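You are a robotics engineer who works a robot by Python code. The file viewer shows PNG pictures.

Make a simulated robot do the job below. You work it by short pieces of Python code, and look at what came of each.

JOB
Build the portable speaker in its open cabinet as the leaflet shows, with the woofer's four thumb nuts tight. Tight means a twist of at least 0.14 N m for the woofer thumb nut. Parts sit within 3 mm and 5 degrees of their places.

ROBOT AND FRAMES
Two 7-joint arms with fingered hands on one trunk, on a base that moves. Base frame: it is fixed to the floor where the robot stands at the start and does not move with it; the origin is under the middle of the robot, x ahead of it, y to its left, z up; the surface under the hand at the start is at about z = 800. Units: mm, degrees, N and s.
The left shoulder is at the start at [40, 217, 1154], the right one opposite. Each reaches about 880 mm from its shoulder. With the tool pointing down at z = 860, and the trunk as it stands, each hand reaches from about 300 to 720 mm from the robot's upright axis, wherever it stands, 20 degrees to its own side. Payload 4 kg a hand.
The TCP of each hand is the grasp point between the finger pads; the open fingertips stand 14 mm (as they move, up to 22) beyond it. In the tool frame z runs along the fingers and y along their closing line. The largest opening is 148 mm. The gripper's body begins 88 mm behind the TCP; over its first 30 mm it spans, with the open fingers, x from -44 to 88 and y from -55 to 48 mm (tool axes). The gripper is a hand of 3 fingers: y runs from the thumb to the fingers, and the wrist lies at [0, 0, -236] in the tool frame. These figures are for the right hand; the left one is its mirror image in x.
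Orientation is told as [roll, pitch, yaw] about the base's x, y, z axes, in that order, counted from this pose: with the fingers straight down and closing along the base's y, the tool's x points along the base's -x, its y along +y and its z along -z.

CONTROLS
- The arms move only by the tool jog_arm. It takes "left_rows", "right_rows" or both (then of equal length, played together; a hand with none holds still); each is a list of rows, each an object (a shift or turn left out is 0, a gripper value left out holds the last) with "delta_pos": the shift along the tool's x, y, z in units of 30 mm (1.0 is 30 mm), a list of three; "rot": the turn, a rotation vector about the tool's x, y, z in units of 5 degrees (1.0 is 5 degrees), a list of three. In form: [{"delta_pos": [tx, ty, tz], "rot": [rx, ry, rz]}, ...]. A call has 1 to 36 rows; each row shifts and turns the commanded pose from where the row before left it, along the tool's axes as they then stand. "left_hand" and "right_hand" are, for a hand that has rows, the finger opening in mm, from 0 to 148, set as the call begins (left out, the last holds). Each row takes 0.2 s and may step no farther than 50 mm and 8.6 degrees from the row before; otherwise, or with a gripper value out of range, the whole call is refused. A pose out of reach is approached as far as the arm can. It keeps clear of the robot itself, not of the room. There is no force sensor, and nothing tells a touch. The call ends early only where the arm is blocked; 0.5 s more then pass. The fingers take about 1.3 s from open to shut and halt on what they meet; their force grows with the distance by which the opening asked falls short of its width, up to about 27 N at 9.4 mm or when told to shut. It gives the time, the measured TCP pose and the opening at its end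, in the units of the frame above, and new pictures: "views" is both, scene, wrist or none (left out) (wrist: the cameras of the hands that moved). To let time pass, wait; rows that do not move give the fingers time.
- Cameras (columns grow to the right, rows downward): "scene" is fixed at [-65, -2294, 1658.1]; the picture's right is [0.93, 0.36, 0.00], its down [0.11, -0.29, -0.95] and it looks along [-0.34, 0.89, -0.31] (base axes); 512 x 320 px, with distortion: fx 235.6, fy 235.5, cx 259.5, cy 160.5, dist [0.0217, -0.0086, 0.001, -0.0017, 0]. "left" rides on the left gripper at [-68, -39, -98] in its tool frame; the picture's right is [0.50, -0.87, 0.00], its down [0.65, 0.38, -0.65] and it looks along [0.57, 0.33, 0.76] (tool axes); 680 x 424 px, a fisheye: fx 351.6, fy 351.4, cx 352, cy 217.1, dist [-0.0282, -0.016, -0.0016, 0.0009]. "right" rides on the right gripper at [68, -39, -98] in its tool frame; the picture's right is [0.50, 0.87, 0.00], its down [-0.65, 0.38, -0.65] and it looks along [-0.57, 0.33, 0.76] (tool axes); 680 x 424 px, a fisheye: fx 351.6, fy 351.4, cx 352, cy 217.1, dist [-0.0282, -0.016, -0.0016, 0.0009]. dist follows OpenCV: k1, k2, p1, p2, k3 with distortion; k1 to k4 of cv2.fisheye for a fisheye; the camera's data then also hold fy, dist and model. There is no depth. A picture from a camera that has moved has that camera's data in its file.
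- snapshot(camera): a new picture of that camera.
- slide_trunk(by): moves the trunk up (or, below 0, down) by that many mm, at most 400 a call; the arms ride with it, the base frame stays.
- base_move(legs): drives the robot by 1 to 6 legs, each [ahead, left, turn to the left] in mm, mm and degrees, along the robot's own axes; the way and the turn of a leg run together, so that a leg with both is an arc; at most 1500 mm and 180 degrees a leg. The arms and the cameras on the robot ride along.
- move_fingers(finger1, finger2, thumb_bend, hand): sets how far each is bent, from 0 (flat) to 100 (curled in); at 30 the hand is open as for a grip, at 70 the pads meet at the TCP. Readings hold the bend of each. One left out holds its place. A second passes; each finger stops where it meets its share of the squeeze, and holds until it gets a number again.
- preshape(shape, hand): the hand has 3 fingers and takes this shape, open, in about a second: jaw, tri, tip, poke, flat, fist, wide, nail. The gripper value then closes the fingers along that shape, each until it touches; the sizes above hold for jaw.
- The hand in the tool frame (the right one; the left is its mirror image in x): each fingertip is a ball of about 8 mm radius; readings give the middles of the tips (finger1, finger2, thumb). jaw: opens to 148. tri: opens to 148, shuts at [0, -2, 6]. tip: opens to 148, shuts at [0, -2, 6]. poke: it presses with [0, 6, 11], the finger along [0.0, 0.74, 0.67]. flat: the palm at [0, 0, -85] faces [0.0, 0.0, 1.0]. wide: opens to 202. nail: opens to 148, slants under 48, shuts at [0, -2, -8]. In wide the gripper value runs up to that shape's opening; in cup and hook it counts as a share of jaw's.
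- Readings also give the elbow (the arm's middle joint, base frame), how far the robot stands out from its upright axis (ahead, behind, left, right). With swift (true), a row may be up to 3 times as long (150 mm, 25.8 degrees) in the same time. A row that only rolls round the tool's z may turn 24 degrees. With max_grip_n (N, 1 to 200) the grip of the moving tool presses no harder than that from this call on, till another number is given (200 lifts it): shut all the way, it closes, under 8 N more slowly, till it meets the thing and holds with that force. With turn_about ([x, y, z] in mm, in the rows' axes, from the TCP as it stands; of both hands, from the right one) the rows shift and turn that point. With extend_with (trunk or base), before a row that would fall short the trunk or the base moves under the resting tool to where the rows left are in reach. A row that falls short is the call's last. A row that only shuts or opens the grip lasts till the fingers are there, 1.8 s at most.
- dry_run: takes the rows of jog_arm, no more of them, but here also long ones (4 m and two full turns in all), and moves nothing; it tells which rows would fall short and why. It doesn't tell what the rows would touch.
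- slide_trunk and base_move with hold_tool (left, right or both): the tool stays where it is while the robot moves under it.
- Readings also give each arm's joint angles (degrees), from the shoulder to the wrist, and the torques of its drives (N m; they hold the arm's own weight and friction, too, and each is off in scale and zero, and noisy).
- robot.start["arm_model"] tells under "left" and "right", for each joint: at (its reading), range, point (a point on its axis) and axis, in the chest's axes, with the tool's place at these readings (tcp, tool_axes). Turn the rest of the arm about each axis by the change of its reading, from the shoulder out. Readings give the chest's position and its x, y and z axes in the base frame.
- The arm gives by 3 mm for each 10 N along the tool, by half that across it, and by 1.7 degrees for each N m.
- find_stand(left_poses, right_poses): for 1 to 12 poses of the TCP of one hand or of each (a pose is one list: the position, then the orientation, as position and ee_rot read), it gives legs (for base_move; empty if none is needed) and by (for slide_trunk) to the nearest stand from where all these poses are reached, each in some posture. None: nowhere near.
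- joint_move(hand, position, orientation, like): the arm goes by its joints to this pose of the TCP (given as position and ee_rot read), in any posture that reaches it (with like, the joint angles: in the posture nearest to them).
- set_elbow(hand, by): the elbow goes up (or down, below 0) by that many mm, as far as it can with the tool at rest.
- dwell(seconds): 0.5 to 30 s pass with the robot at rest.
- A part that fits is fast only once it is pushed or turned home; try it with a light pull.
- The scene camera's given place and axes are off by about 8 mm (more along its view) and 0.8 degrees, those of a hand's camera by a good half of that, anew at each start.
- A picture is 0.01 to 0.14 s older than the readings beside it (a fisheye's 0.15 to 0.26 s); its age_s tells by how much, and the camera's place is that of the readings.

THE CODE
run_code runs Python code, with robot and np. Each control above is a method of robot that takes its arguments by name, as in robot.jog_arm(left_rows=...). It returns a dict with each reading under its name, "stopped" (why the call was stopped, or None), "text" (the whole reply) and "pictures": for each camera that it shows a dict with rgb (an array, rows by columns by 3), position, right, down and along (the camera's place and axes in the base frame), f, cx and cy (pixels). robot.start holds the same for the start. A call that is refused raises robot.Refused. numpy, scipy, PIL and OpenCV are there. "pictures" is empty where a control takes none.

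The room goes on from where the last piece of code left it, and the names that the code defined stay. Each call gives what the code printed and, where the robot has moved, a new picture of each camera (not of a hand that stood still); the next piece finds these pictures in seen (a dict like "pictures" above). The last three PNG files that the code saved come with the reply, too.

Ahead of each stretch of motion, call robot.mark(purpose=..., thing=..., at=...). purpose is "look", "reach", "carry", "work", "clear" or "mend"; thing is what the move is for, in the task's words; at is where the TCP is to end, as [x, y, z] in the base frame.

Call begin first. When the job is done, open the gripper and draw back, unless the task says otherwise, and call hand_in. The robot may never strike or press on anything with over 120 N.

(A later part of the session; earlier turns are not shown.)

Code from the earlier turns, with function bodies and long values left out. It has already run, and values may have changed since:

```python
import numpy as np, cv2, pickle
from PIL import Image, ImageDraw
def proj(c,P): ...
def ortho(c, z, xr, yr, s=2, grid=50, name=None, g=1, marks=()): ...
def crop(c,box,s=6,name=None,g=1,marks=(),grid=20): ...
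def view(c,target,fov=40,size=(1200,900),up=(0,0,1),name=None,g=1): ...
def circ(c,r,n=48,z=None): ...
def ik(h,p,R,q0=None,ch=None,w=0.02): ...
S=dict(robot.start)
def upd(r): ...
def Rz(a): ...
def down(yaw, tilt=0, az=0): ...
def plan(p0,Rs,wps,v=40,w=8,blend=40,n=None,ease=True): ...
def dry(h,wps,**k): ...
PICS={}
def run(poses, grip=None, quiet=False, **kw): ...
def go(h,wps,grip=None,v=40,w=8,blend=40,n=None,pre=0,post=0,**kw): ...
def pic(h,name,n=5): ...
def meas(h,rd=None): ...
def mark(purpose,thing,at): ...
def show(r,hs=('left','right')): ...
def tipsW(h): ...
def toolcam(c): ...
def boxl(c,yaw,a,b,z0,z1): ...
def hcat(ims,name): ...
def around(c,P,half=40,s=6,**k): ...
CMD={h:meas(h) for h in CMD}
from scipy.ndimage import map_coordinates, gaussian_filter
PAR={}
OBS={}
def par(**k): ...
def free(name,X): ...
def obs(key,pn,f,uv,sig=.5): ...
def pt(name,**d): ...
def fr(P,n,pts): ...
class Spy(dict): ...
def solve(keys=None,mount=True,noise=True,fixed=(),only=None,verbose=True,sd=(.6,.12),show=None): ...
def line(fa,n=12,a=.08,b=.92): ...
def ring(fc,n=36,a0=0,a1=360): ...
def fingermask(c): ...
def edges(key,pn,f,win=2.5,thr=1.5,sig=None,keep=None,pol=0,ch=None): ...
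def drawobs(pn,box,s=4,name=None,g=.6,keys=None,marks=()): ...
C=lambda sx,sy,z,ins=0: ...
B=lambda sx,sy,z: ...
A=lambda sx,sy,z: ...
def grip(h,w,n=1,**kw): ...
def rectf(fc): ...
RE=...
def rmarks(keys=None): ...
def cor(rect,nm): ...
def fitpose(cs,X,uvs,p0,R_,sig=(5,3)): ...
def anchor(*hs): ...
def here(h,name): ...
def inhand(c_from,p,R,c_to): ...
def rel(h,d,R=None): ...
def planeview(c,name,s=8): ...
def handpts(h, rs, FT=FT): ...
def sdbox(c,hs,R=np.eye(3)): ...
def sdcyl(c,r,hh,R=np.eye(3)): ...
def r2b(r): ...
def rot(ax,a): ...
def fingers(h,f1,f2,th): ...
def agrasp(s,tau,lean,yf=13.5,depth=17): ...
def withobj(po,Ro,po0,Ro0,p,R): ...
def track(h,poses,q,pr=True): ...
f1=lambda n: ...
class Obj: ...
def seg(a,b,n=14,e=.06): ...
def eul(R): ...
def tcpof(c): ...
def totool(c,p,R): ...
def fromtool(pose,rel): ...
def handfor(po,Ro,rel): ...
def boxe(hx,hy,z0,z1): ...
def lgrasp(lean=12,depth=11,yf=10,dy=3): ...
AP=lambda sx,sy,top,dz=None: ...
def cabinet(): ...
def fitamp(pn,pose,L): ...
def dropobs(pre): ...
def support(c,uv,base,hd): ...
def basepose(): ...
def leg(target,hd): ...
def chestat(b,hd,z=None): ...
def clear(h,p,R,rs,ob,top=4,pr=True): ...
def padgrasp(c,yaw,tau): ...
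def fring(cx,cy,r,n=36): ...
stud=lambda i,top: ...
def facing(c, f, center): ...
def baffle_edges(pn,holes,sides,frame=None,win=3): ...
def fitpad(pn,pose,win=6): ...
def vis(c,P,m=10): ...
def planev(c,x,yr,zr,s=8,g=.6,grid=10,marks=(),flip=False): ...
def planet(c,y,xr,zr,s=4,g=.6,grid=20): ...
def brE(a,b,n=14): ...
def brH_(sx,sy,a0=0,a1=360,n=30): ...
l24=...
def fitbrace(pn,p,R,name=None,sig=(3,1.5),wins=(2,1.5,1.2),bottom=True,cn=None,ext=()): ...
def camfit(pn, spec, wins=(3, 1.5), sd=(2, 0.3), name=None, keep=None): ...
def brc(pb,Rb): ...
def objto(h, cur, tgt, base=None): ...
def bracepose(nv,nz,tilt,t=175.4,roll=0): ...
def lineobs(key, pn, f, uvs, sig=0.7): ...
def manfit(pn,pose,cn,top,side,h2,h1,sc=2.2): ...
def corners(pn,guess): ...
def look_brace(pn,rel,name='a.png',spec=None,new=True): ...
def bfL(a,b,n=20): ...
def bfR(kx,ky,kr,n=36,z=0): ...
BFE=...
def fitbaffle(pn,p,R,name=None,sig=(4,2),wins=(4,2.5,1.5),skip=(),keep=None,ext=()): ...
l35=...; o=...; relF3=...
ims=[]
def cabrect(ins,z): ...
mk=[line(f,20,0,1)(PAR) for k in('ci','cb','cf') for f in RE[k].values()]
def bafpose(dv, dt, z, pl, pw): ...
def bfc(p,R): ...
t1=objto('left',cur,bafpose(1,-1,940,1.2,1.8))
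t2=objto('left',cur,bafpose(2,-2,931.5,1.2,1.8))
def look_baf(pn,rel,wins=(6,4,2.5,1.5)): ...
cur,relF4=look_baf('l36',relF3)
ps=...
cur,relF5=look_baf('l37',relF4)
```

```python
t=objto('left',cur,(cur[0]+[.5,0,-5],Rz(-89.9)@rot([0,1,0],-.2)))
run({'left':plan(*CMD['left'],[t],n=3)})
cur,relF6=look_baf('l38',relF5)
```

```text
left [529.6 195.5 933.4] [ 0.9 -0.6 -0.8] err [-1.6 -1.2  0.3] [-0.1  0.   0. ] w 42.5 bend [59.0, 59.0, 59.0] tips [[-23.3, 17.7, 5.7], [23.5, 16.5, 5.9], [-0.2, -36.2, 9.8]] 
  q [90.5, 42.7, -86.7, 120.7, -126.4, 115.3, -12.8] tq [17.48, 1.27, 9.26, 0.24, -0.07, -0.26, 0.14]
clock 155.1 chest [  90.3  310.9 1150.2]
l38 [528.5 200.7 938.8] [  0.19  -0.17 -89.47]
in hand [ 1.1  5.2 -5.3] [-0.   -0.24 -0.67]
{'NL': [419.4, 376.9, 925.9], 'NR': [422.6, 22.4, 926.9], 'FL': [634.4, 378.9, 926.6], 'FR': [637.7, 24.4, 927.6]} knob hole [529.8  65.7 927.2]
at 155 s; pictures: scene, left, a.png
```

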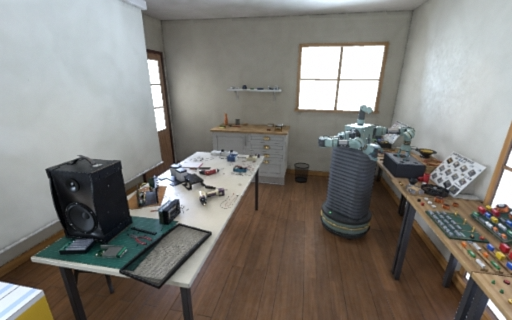

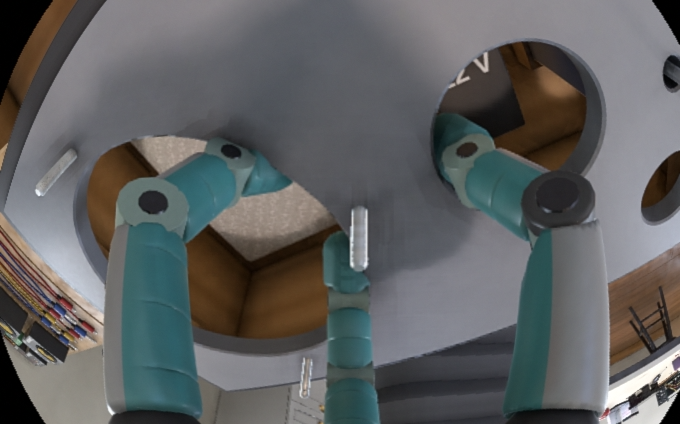

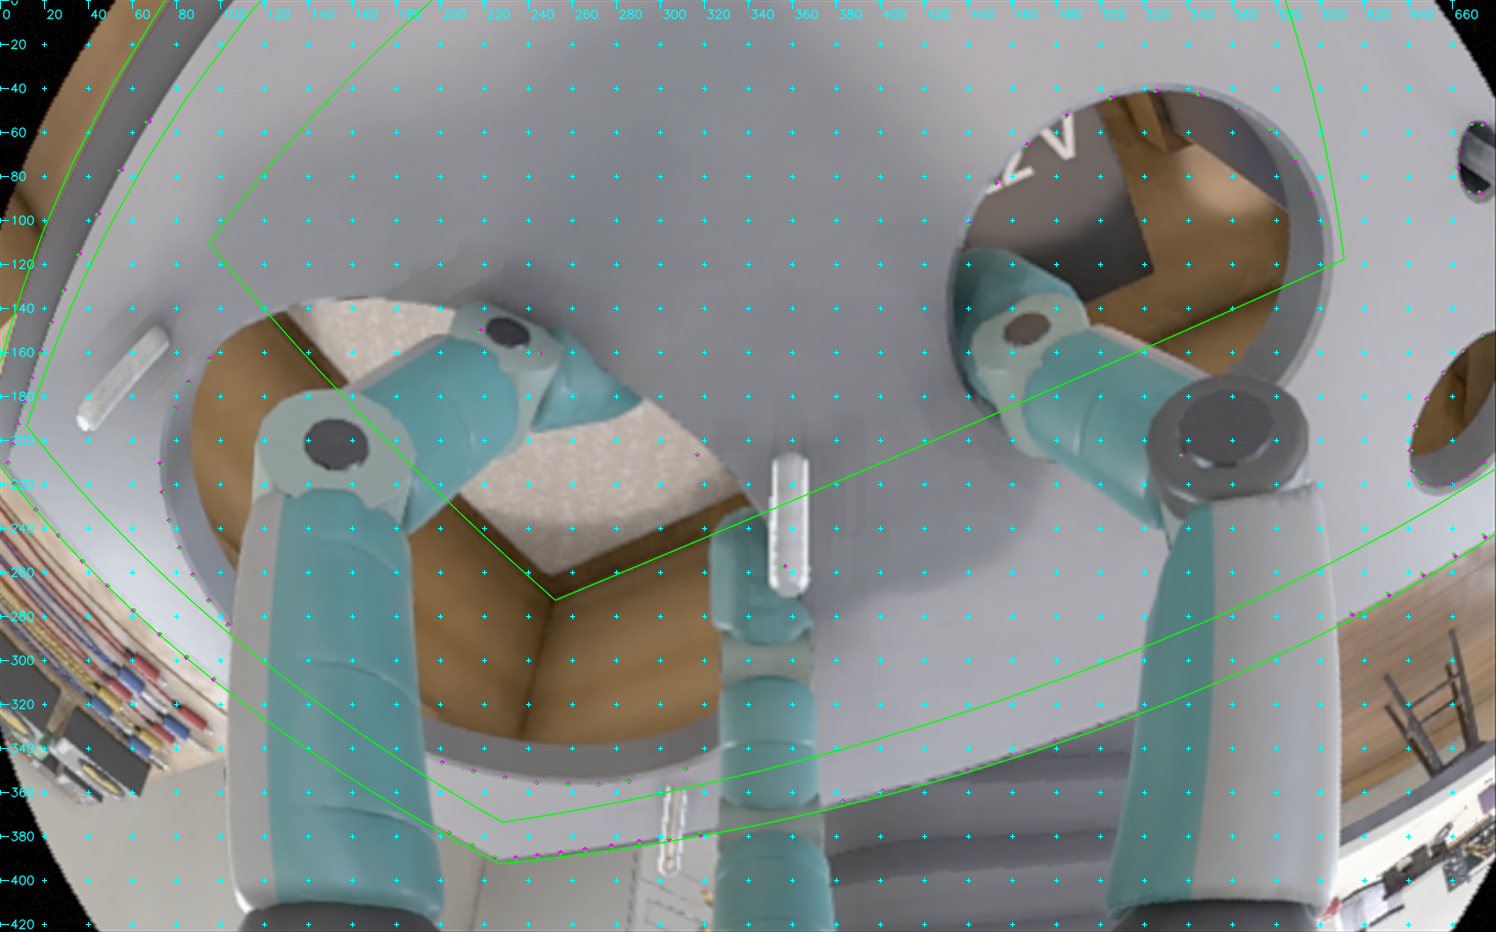

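```python
p,R=CMD['left']
mark('work','baffle',p+[0,0,-5])
run({'left':[(p+[.4,0,-4],R),(p+[.5,0,-8],R)]})
cur,relF7=look_baf('l39',relF6,wins=(3,2,1.5))
```

```text
left [530.1 196.  927.5] [ 0.8 -0.6 -0.7] err [-1.6 -0.7  2.4] [-0.2  0.   0.1] w 42.3 bend [59.0, 59.0, 59.0] tips [[-23.5, 16.0, 5.7], [24.3, 16.5, 5.0], [-0.2, -36.2, 9.8]] 
  q [89.8, 42.9, -86.9, 120.5, -126.9, 114.6, -12.7] tq [13.85, 1.17, 6.24, 0.39, -0.57, -0.62, 0.1]
clock 155.8 chest [  90.2  311.2 1150.8]
l39 [529.1 200.6 933.8] [ 4.000e-02 -2.200e-01 -8.993e+01]
in hand [ 1.   4.6 -6.3] [-0.05  0.13  0.56]
{'NL': [421.4, 377.7, 921.1], 'NR': [421.8, 23.2, 922.4], 'FL': [636.5, 377.9, 921.2], 'FR': [636.9, 23.4, 922.6]} knob hole [529.3  65.6 922.3]
at 156 s; pictures: scene, left, a.png
```

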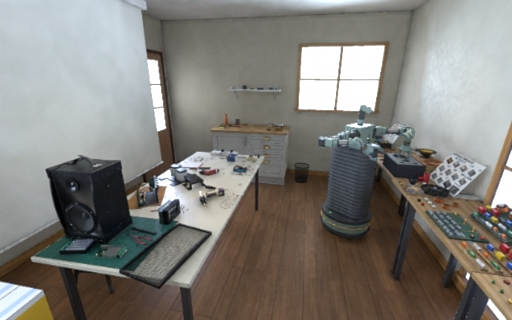

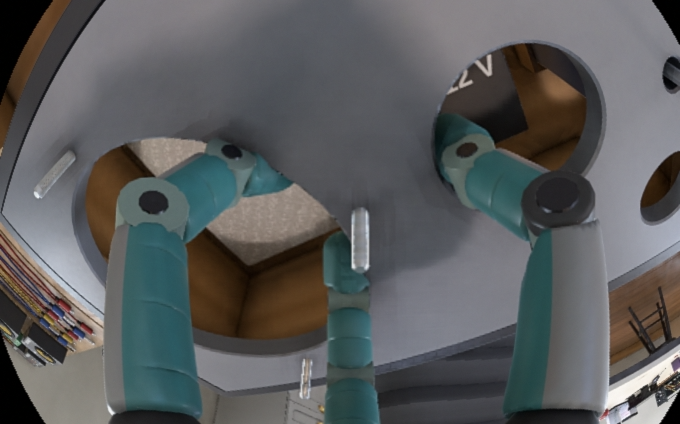

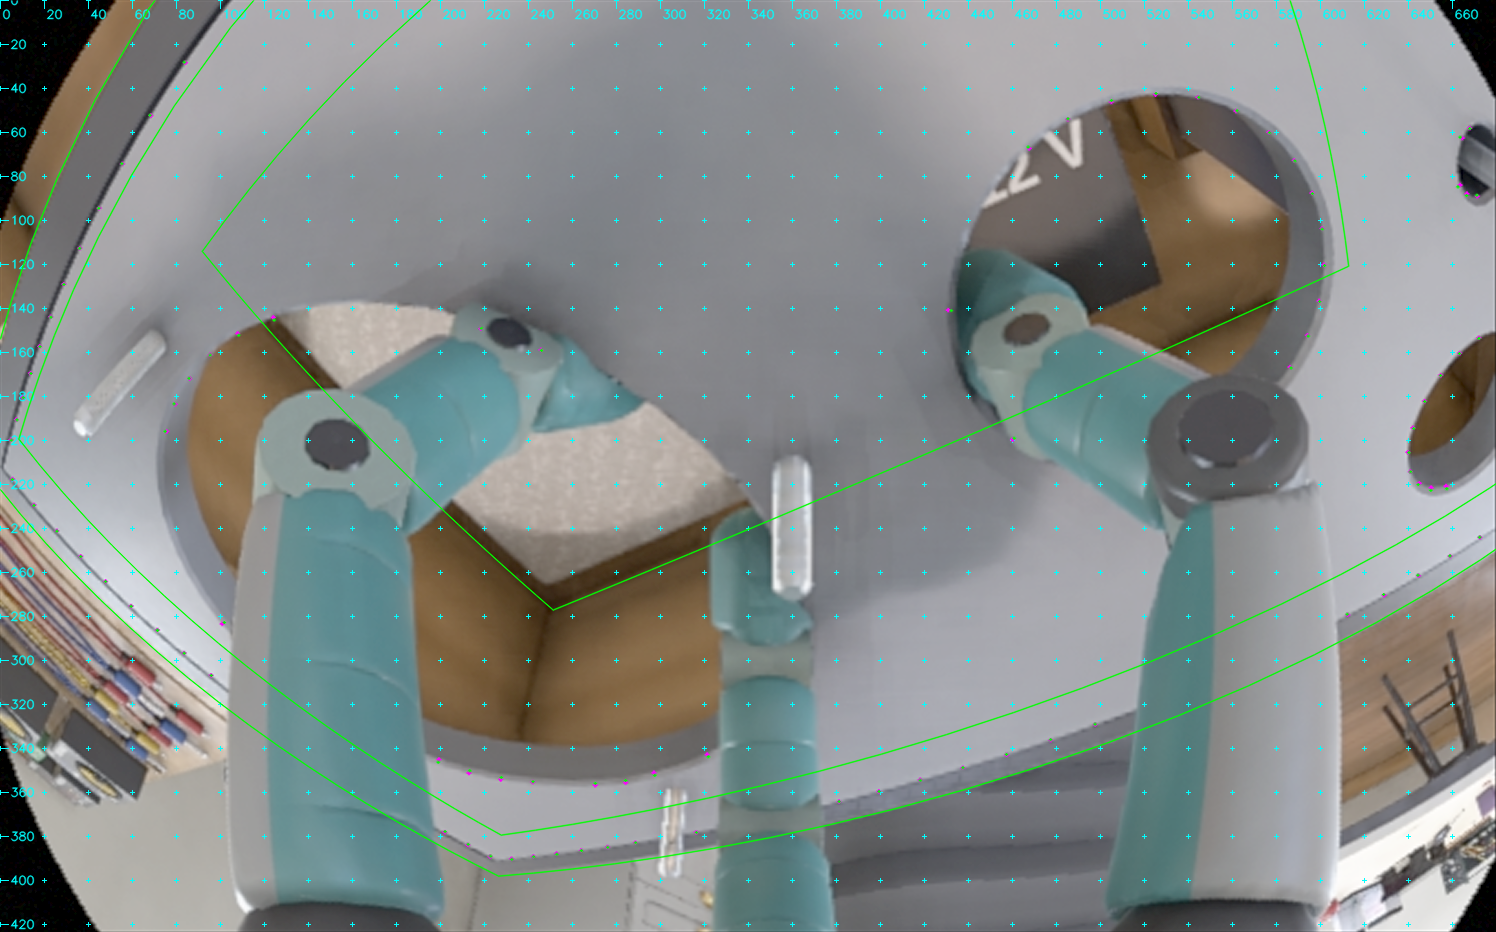

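```python
for nm,P in(('gasket',[807,203,917.]),('woofer',[807,400,965.])):
    P=np.array(P)
    L=[(k,round(float(np.linalg.norm(c['position']-P))),c['position'].round(0).tolist()) for k,c in PICS.items() if c['hand']!='scene' and vis(c,P,-20+21)]
    print(nm,L)
def vw(k,P,w=130,size=(520,400),g=.6):
    c=PICS[k]; fov=2*np.degrees(np.arctan(w/np.linalg.norm(c['position']-np.array(P))))
    im=np.ascontiguousarray(view(c,P,fov,size,g=g)); cv2.putText(im,k,(5,18),0,.6,(255,255,0),1,cv2.LINE_AA); return im
def sheet(ims,name,n=3):
    while len(ims)%n: ims=ims+[ims[0]*0]
    Image.fromarray(np.vstack([np.hstack(ims[i:i+n]) for i in range(0,len(ims),n)])).save(name)
sheet([vw(k,[807,400,950]) for k in('l0','l11','r3','r14','r11','r0')],'a.png')
sheet([vw(k,[807,203,915]) for k in('l0','r2','r3','r14','r11','r0')],'b.png')
```

```text
gasket [('r0', 689, [293.0, -142.0, 1220.0]), ('r1', 473, [542.0, -143.0, 1101.0]), ('r2', 479, [539.0, -148.0, 1102.0]), ('r3', 375, [710.0, -139.0, 1035.0]), ('r4', 356, [712.0, -139.0, 942.0]), ('r5', 356, [713.0, -139.0, 942.0]), ('r6', 379, [465.0, 109.0, 1051.0]), ('r10', 393, [460.0, 106.0, 1073.0]), ('r12', 504, [380.0, -47.0, 1012.0]), ('r13', 504, [380.0, -47.0, 1012.0]), ('r14', 440, [453.0, 51.0, 1129.0]), ('r19', 520, [419.0, -73.0, 1125.0]), ('r21', 522, [418.0, -75.0, 1125.0]), ('r22', 613, [375.0, -151.0, 1171.0]), ('l11', 534, [852.0, 714.0, 1066.0]), ('l31', 510, [620.0, 673.0, 980.0])]
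woofer [('l0', 389, [612.0, 167.0, 1208.0]), ('r3', 552, [710.0, -139.0, 1035.0]), ('r11', 624, [379.0, -46.0, 1052.0]), ('r12', 620, [380.0, -47.0, 1012.0]), ('r13', 620, [380.0, -47.0, 1012.0]), ('r14', 524, [453.0, 51.0, 1129.0]), ('l11', 333, [852.0, 714.0, 1066.0])]
at 156 s; pictures: a.png, b.png
```

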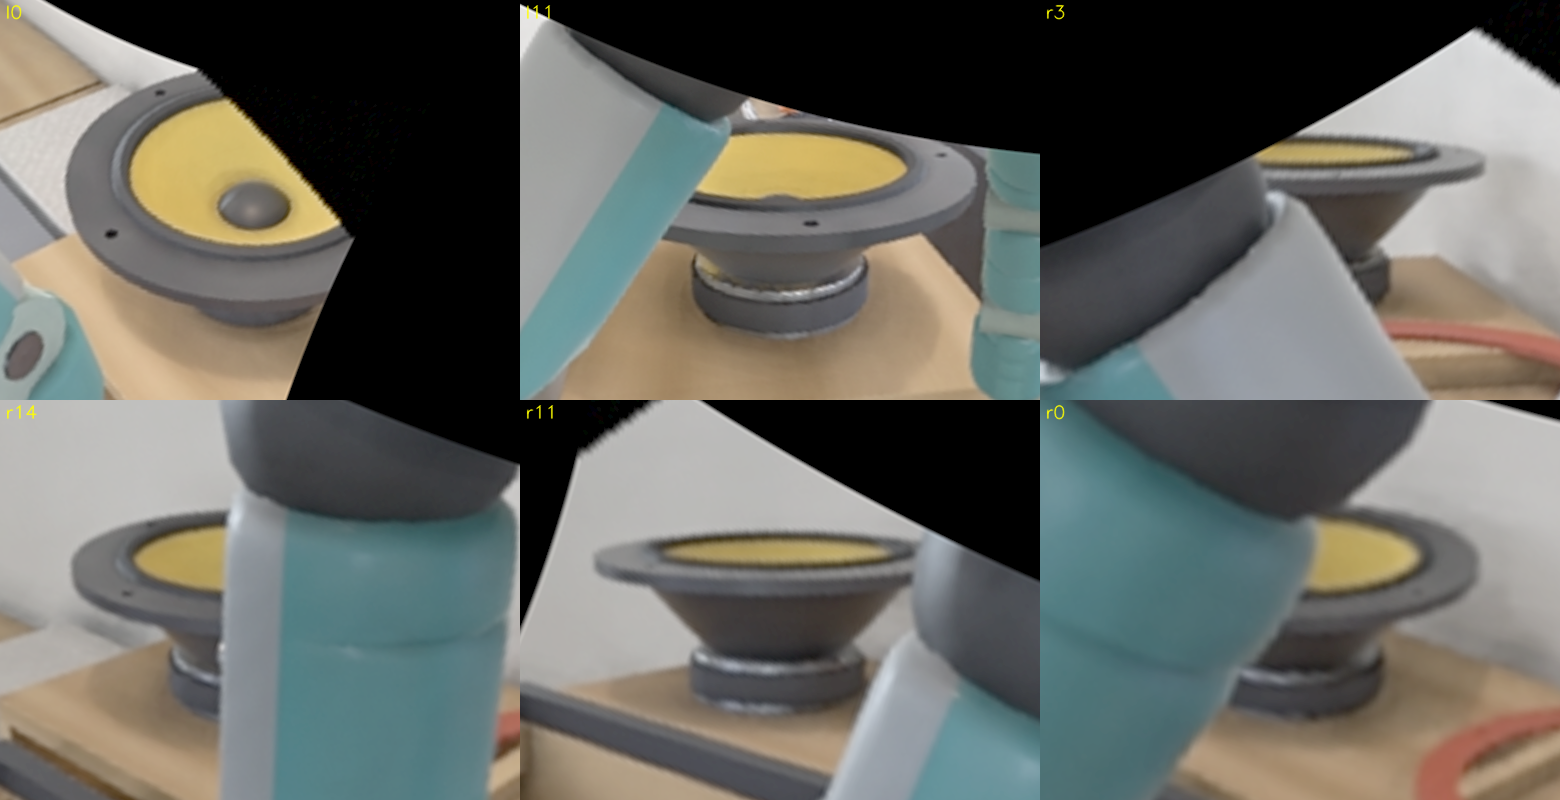

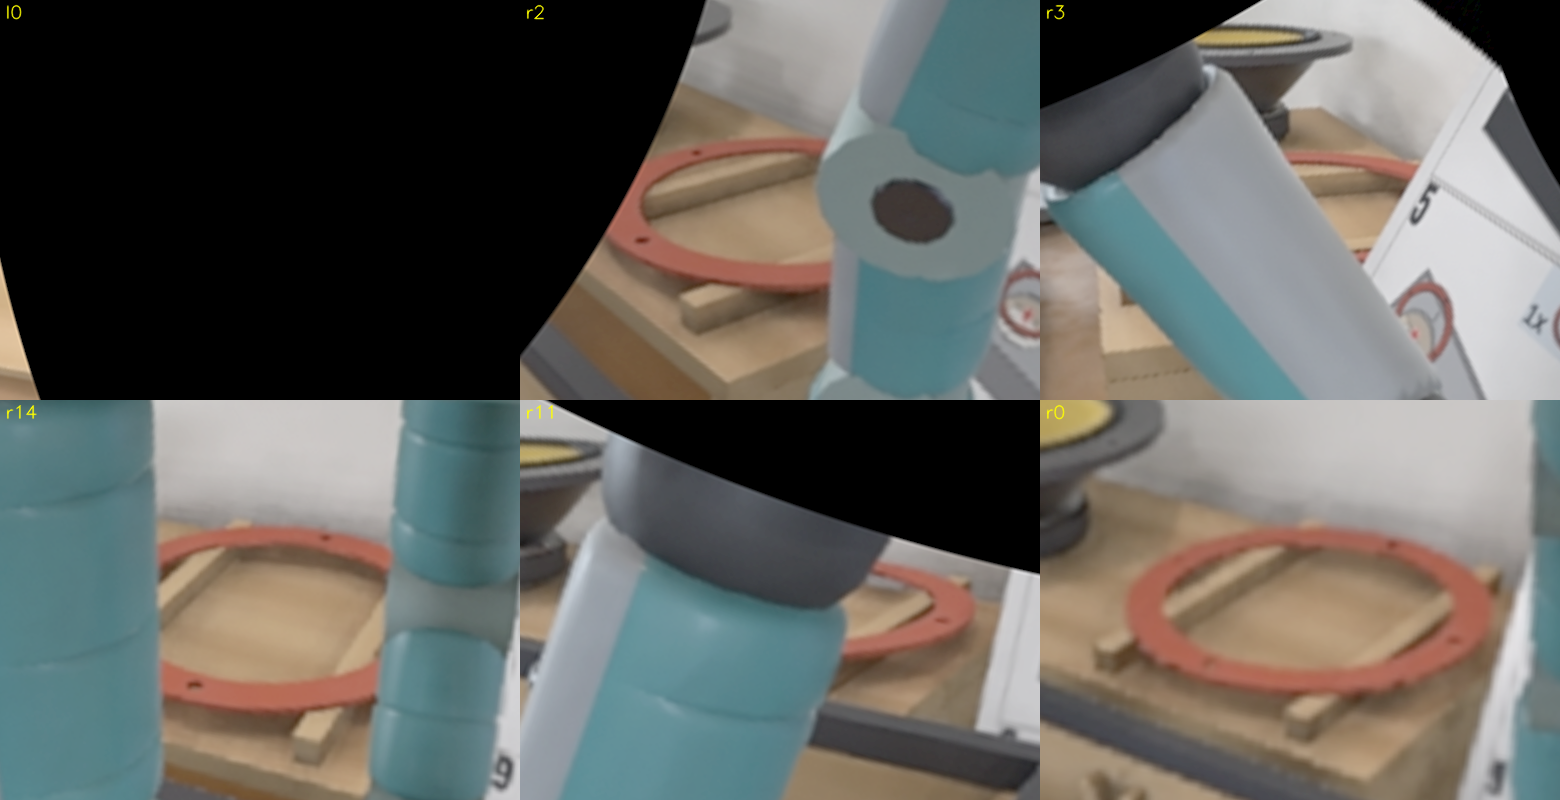

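```python
gm=[circ([807,203,917],90),circ([807,203,917],71)]
ims=[ortho(PICS[k],916,(690,920),(85,320),2.2,20,g=.6,marks=gm) for k in('r0','r1','r2','r14','r10','r19')]
sheet(ims,'a.png')
```

```text
at 156 s; pictures: a.png
```

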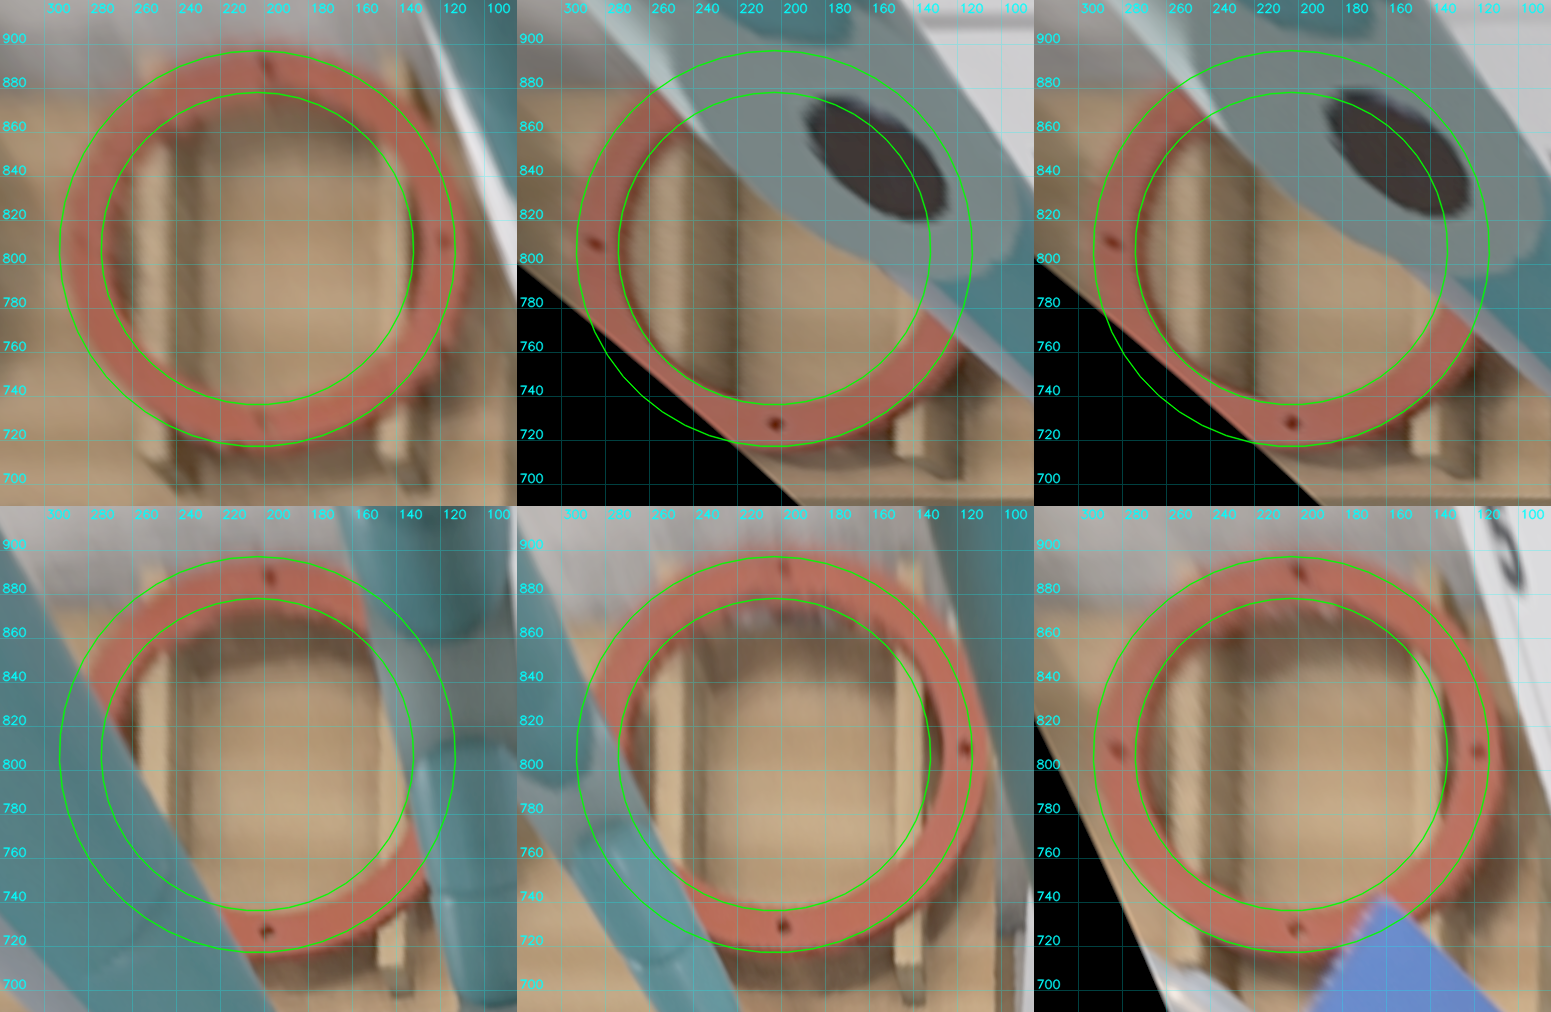

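```python
q0=np.array(S['left_joint angles'])
for p,y in(([727,201,921],90),([727,201,1000],90),([530,356,945],0),([530,356,990],0),([449,275,945],90),([530,194,945],180)):
    q=q0.copy(); q[6]+=y*.9
    print(p,y,ik('left',p,down(y),q))
par(gRo=(91,2),gRi=(71.5,2),gHr=(3.3,1),gT=(3,1))
def ringf(r,z=0,n=60,a0=0,a1=360,c=(0,0)):
    t=np.radians(np.linspace(a0,a1,n,endpoint=False))
    g=lambda P,k:(P[k] if isinstance(k,str) else k(P) if callable(k) else k)
    return lambda P:np.stack([g(P,c[0])+g(P,r)*np.cos(t),g(P,c[1])+g(P,r)*np.sin(t),np.full(n,float(g(P,z)))],1)
GK=Obj('gk0',[808,201,916],np.eye(3),(5,[.2,.2,3]))
HL=dict(N=[-80.9,0,0],F=[80.9,0,0],R=[0,-80.9,0],L=[0,80.9,0])
def darkspot(c,P,rad=3):
    u,v=proj(c,P); a=gaussian_filter(c['rgb'][...,0].astype(float),.6); x0,y0=int(round(u))-rad,int(round(v))-rad
    sub=a[y0:y0+2*rad+1,x0:x0+2*rad+1]; j,i=np.unravel_index(sub.argmin(),sub.shape)
    s=a[y0+j-1:y0+j+2,x0+i-1:x0+i+2]; w=s.max()-s; yy,xx=np.mgrid[-1:2,-1:2]
    return np.array([x0+i+(w*xx).sum()/w.sum(),y0+j+(w*yy).sum()/w.sum()])
for pn,hs in(('r1','NL'),('r2','NL'),('r14','NF'),('r10','NR'),('r19','NFR')):
    for h in hs:
        P0=np.array([808,201,916])+HL[h]
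        if pn in('r10','r19') and h=='R': P0=P0+[2,-3,0]
        obs('gk0:h'+h,pn,GK.f([HL[h]]),darkspot(PICS[pn],P0,1),.5)
GK.fit(verbose=True)
```

```text
[727, 201, 921] 90 (array([  90.9,   42.9,  -90.9,   77.7, -124.3,  109.2,   37.9]), 0.0)
[727, 201, 1000] 90 (array([ 100.4,   41.9,  -93.1,   75.6, -123. ,  117.8,   32.4]), 0.0)
[530, 356, 945] 0 (array([  92. ,   71. ,  -85.7,  137.9, -122.8,  114.7,  -22.6]), 0.0)
[530, 356, 990] 0 (array([  98.4,   70.2,  -82.8,  136.3, -118.7,  121.6,  -26.3]), 0.0)
[449, 275, 945] 90 (array([  88.2,   48.8,  -80.5,  142. , -123.2,  117.9,   92. ]), 5.7)
[530, 194, 945] 180 (array([  88.8,   42.8,  -82.9,  119. , -127.3,  118. ,  164.8]), 0.0)
gk0_rx=0.1(0.2) gk0_ry=0.1(0.2) gk0_rz=-0.3(0.2) gk0_x=805.5(0.6) gk0_y=197.9(0.4) gk0_z=917.9(0.4)

rms 0.39 bad: []
at 156 s; pictures: none, as the robot has not moved
```

```python
mark('clear','baffle',[530,200,990])
r=upd(robot.move_fingers(thumb_bend=47,hand='left')); show(r,('left',))
anchor('left'); p,R=CMD['left']
wp=[(p+[0,5,2],R),(p+[0,5,65],down(0)),([640,200,1000],down(50)),([724,198,985],down(90)),([724,198,965],down(90))]
r=dry('left',wp)
if 'every row' in r['text'] and S['left_bend'][2]<50:
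    mark('reach','gasket',[724,198,922])
    go('left',wp,blend=25)
    l40=pic('left','l40')
    pg,Rg=GK.pose()
    crop(l40,(0,0,680,424),2.2,'a.png',g=.6,grid=0,marks=[circ(pg,91),circ(pg,71.5)]+[circ(pg+Rg@HL[h],3.3) for h in HL]);
```

```text
left [529.4 200.  926.2] [ 1.2 -0.6 -0.4] err [-2.4  3.3  1.1] [0.2 0.  0.4] w 62.5 bend [60.0, 60.0, 45.0] tips [[-24.2, 12.9, 5.8], [24.7, 13.1, 5.2], [-0.1, -60.4, 7.0]] 
  q [89.7, 42.9, -87.2, 120.6, -127.0, 114.9, -12.5] tq [15.92, -0.88, 7.86, -1.16, -1.84, -2.26, 0.09]
clock 156.8 chest [  88.8  312.8 1151.8]
16 rows: every row is in reach
left fingertips at the last pose, as now bent (base frame): [[666.0, 333.0, 957.0], [673.0, 286.0, 959.0], [742.0, 321.0, 956.0]]
left [724.3 194.6 963.1] [ 0.3  0.3 89.6] err [ 0.3 -3.4 -1.9] [-0.3  0.3 -0.4] w 54.2 bend [59.0, 59.0, 47.0] tips [[-24.2, 13.9, 5.9], [23.7, 14.4, 5.7], [0.8, -51.9, 5.5]] 
  q [89.5, 42.1, -79.8, 78.1, -135.0, 123.3, 30.9] tq [18.48, 1.53, 7.72, 1.31, -0.23, -0.13, 0.29]
clock 160.6 chest [  90.7  311.  1153.1]
at 161 s; pictures: scene, left, a.png
```

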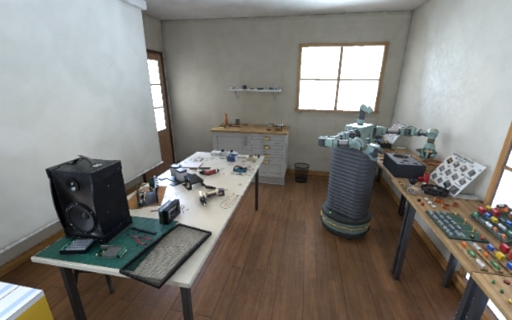

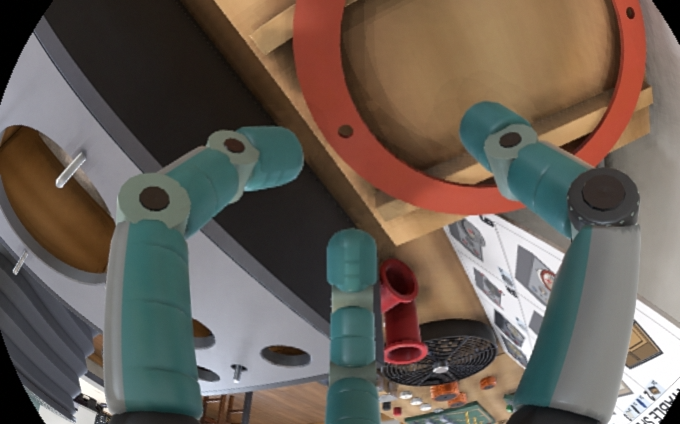

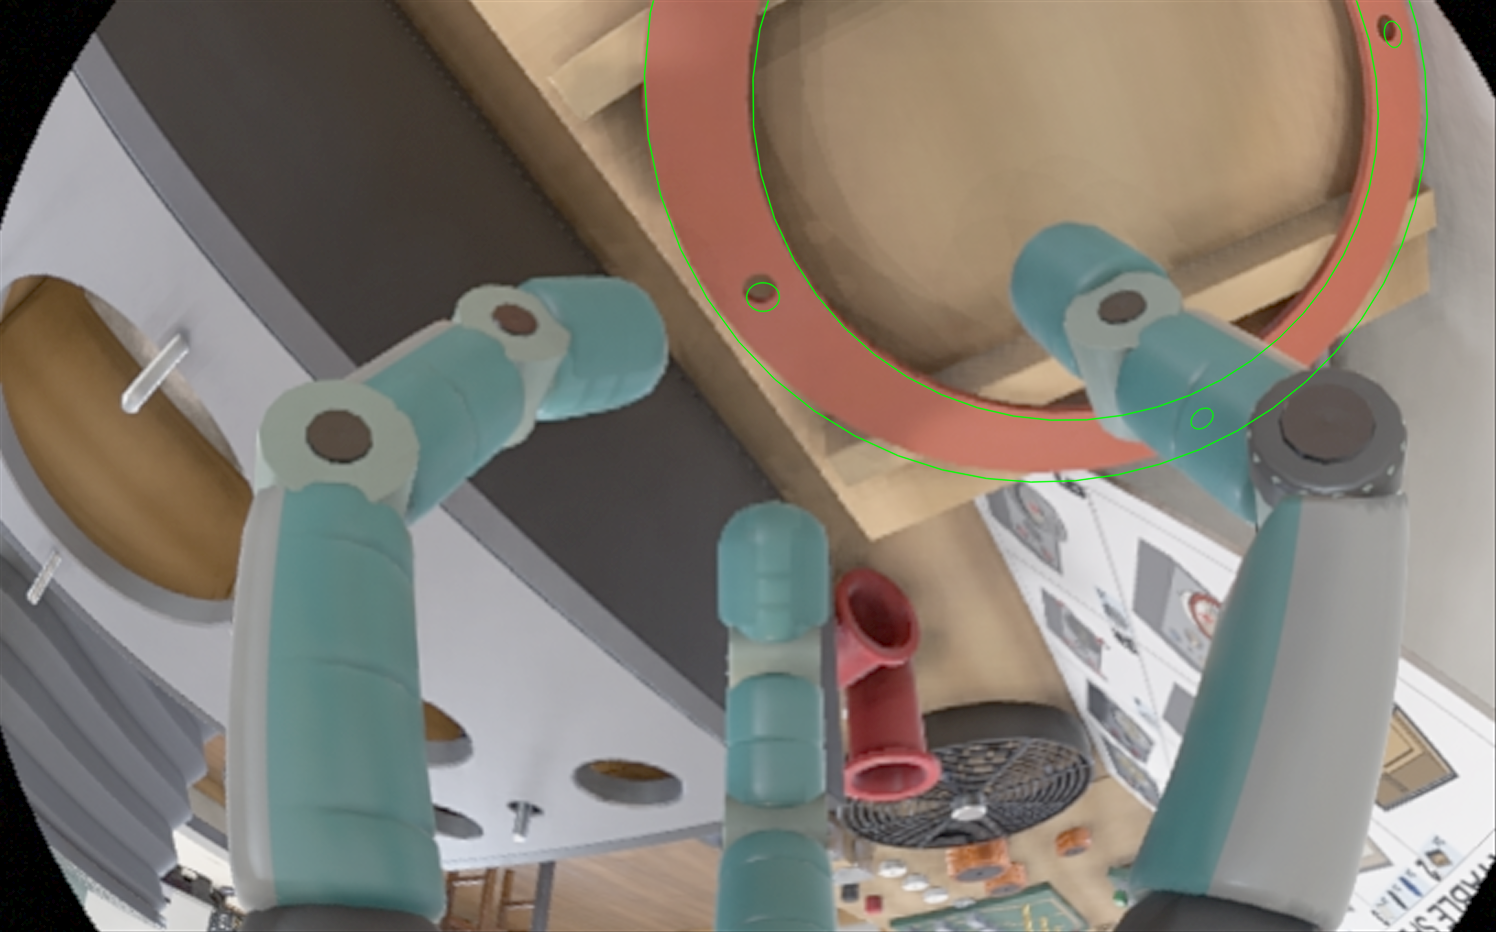

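```python
def facing_out(o,c,r,n=90):
    # angles (deg, object frame) where the outer wall of a ring faces the camera
    p,R=o.pose(); cc=R.T@(c['position']-p); t=np.linspace(0,360,n,endpoint=False)
    return t,(cc[0]*np.cos(np.radians(t))+cc[1]*np.sin(np.radians(t)))>r
def ringsel(r,z,ts,c=(0,0)):
    t=np.radians(ts); g=lambda P,k:(P[k] if isinstance(k,str) else k(P) if callable(k) else k)
    return lambda P:np.stack([c[0]+g(P,r)*np.cos(t),c[1]+g(P,r)*np.sin(t),np.full(len(t),float(g(P,z)))],1)
def runs(t,m):
    # contiguous runs of angles
    if m.all(): return [t]
    k=np.argmin(m); t2=np.r_[t[k:],t[:k]+360]; m2=np.r_[m[k:],m[:k]]; out=[];cur=[]
    for a,b in zip(t2,m2):
        if b: cur.append(a)
        elif cur: out.append(np.array(cur)); cur=[]
    if cur: out.append(np.array(cur))
    return [x for x in out if len(x)>2]
RED=[1,-1.3,0]
def fitgasket(pn,p,R,name=None,sig=(4,3),wins=(6,3,1.5),ext=(),holes='NFRL'):
    o=Obj('gk'+pn,p,R,sig); c=PICS[pn]; zb=lambda P:-P['gT']
    for w in wins:
        for k in [k for k in OBS if k[0].startswith(o.n+':')]: del OBS[k]
        t,m=facing_out(o,c,PAR['gRo'])
        for i,a in enumerate(runs(t,m)): o.edge('ob%d'%i,pn,ringsel('gRo',zb,a),win=w,ch=RED,thr=3)
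        for i,a in enumerate(runs(t,~m)): o.edge('ot%d'%i,pn,ringsel('gRo',0,a),win=w,ch=RED,thr=3)
        t,m=facing_out(o,c,PAR['gRi'])
        for i,a in enumerate(runs(t,m)): o.edge('it%d'%i,pn,ringsel('gRi',0,a),win=w,ch=RED,thr=3)
        for i,a in enumerate(runs(t,~m)): o.edge('ib%d'%i,pn,ringsel('gRi',zb,a),win=w,ch=RED,thr=2)
        if w<4:
            for h in holes: o.edge('h'+h,pn,ringsel('gHr',0,np.arange(0,360,24),HL[h]),win=w+.5,ch=[1,0,0],thr=4,sig=.4)
        o.fit(extra=ext,verbose=bool(ext) and w==wins[-1])
    print(pn,o.pose()[0].round(1),eul(o.pose()[1]))
    if name: drawobs(pn,(200,0,680,300),3.1,name,keys=lambda k:k[0].startswith(o.n+':'))
    return o
o=fitgasket('l40',*GK.pose(),sig=(4,[.3,.3,2]),wins=(6,4,3,1.5,1.5),ext=('gRo','gRi','gHr','gT'),name='a.png',holes='NF')
```

```text
gHr=3.3(0.0) gRi=71.9(0.2) gRo=90.7(0.2) gT=2.6(0.4) gkl40_rx=-0.1(0.2) gkl40_ry=-0.1(0.2) gkl40_rz=0.0(0.1) gkl40_x=805.3(0.2) gkl40_y=199.0(0.1) gkl40_z=915.8(0.2)

rms 0.21 bad: []
gHr=3.3(0.0) gRi=71.9(0.2) gRo=90.7(0.2) gT=2.6(0.4) gkl40_rx=-0.1(0.2) gkl40_ry=-0.1(0.2) gkl40_rz=0.0(0.1) gkl40_x=805.3(0.2) gkl40_y=199.0(0.1) gkl40_z=915.8(0.2)

rms 0.2 bad: []
l40 [805.3 199.  915.8] [ 0.04  0.05 -0.33]
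at 161 s; pictures: a.png
```

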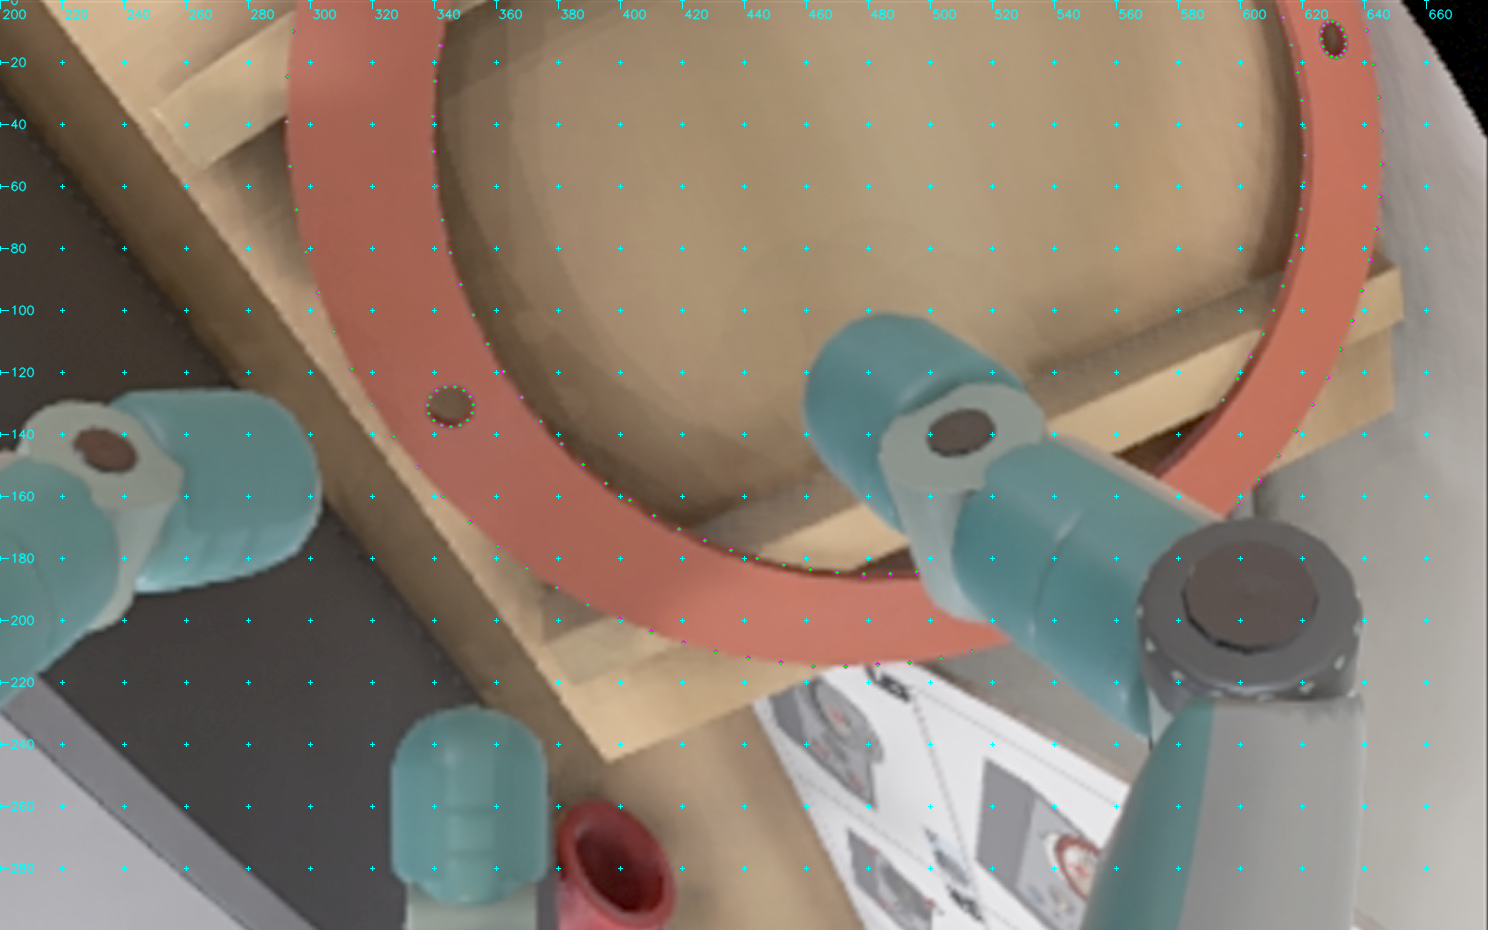

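```python
pg,Rg=o.pose()
m=meas('left')[0]; p,R=CMD['left']
tgt=np.array([pg[0]-84.3,pg[1]+.4,pg[2]+3.6]); d=tgt-m; print(d)
R2=rot([0,1,0],-.3)@R
go('left',[(p+[d[0],d[1],-25],R2),(p+d,R2)],v=18,blend=8)
l41=pic('left','l41')
o=fitgasket('l41',pg,Rg,sig=(3,[.3,.3,2]),wins=(5,3,1.5),name='a.png',holes='NF'); print((tipsW('left')-o.pose()[0]).round(1))
```

```text
[ -3.27975356   4.75273382 -43.66514336]
left [721.3 197.9 921.4] [-0.2 -0.  89.6] err [ 0.6 -4.9  0.1] [ 0.   0.1 -0.4] w 54.2 bend [59.0, 59.0, 47.0] tips [[-24.2, 13.9, 5.9], [23.7, 14.4, 5.7], [0.8, -51.9, 5.5]] 
  q [84.1, 43.1, -78.6, 81.0, -135.9, 118.7, 34.8] tq [17.94, 1.57, 8.12, 1.19, -0.27, -0.11, 0.26]
clock 161.9 chest [  90.7  311.  1153.1]
l41 [805.3 199.  913.2] [ 0.18  0.15 -0.4 ]
[[-97.7  23.2   2.3]
 [-98.5 -24.7   2.5]
 [-32.1  -2.2   2.9]]
at 162 s; pictures: scene, left, a.png
```

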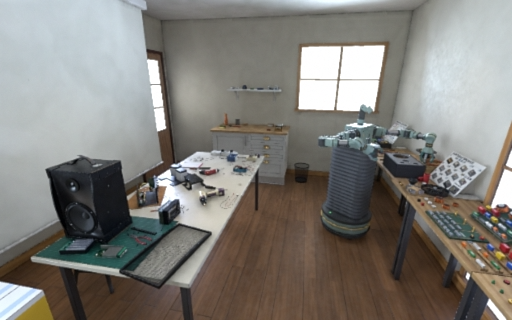

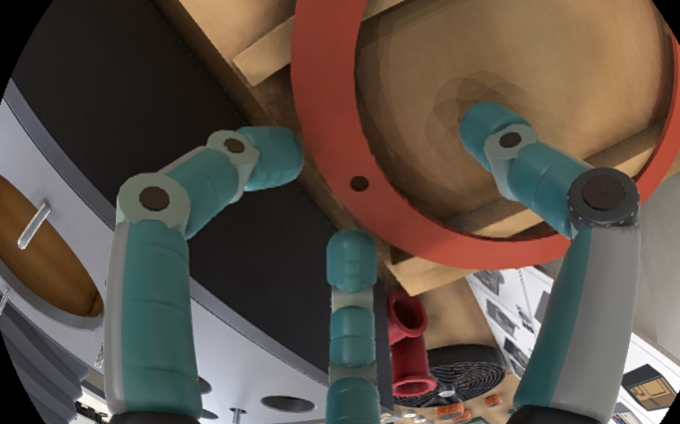

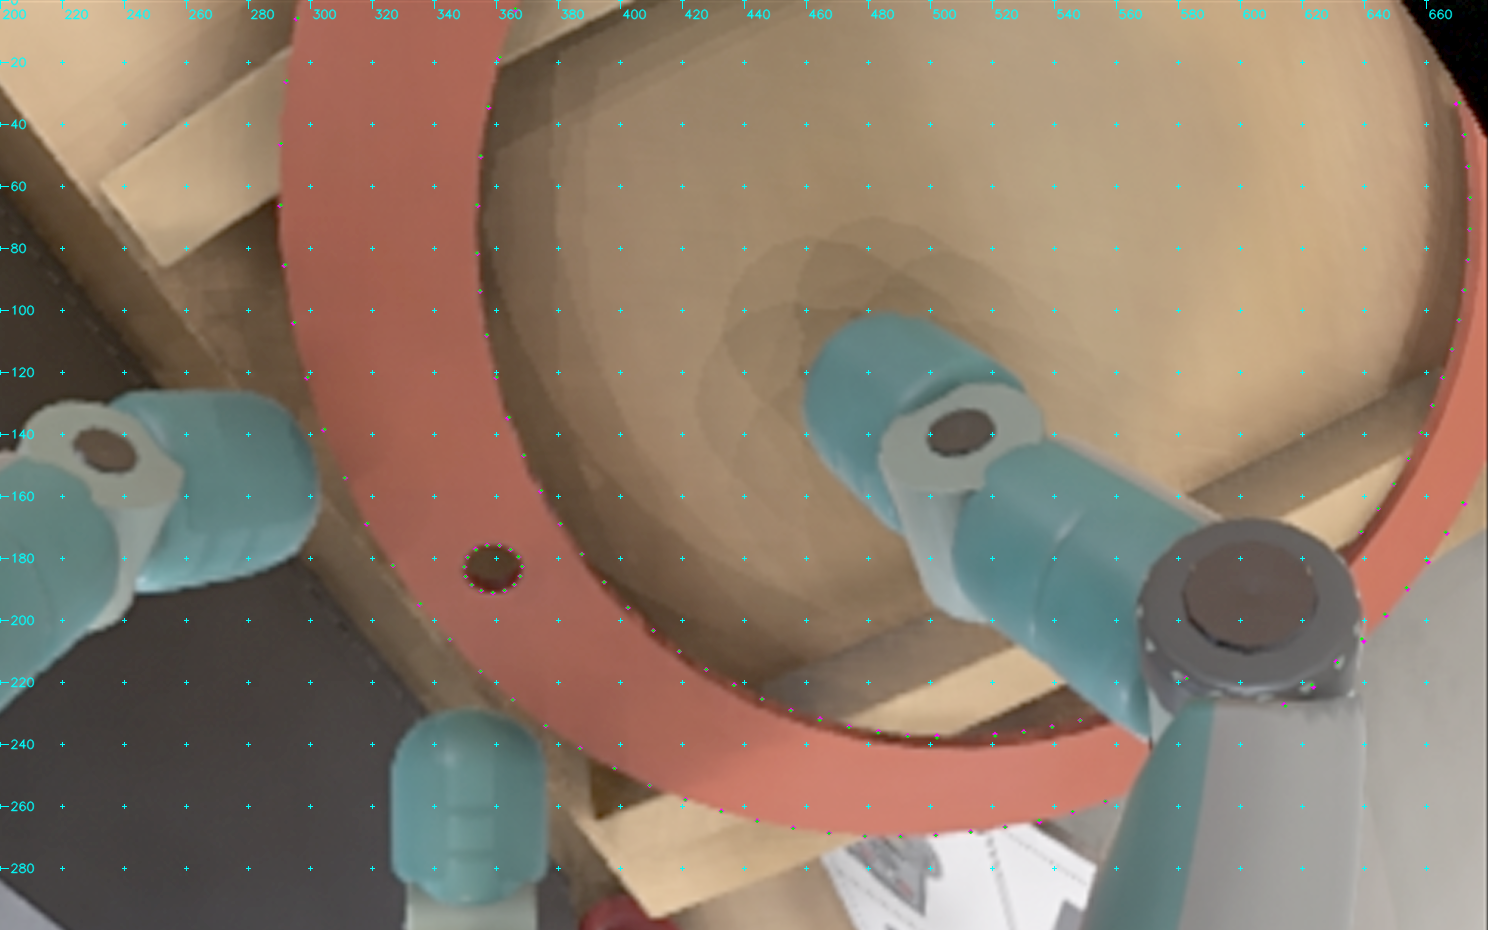

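```python
BF0=Obj('BF0',[530.1,199.8,934.8],Rz(-90.2),(.01,.01))
def baffit(pn,wins=(4,2.5,1.5),sd=(2,.3),keys=('L','R','N','F','w','t','p1','p2'),name=None,keep=None,rim=()):
    c=PICS[pn]; c['sd']=sd; p,R=BF0.pose()
    for w in wins:
        for k in keys:
            edges('cf'+k,pn,(lambda P,f=BFE[k]:p+f(P)@R.T),win=w,thr=2,keep=keep)
        for k in rim: edges('cfr'+k,pn,line(RE['co'][k],24,.03,.97),win=w,thr=2,keep=keep)
        solve(keys=lambda k:k[1]==pn and k[0].startswith('cf'),mount=False,noise=[pn],only=lambda n:False,verbose=w==wins[-1])
    if name: drawobs(pn,(0,0,680,424),2.2,name,keys=lambda k:k[0].startswith('cf'))
for pn,nm in(('l40','a.png'),('l41','b.png')):
    baffit(pn,keys=('L','F','w','p1'),rim='F',name=nm,wins=(3,2,1.5))
    o=fitgasket(pn,pg,Rg,sig=(3,[.3,.3,2]),wins=(5,3,1.5),holes='NF'); print('tcp',tcpof(PICS[pn])[0].round(1))
```

```text
l40 [ 2.2  -0.25  1.59  0.08  0.34  0.07]; 
rms 0.54 bad: [(('cfL', 'l40'), 0.9)]
l40 [807.1 198.8 916.8] [ 0.03  0.15 -0.16]
tcp [726.5 194.4 964.7]

l41 [ 0.07 -0.31  2.13 -0.61 -0.05  0.11]; 
rms 0.42 bad: []
l41 [805.4 198.9 915.6] [-0.21  0.15 -0.34]
tcp [721.4 197.6 923.5]
at 162 s; pictures: a.png, b.png
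```

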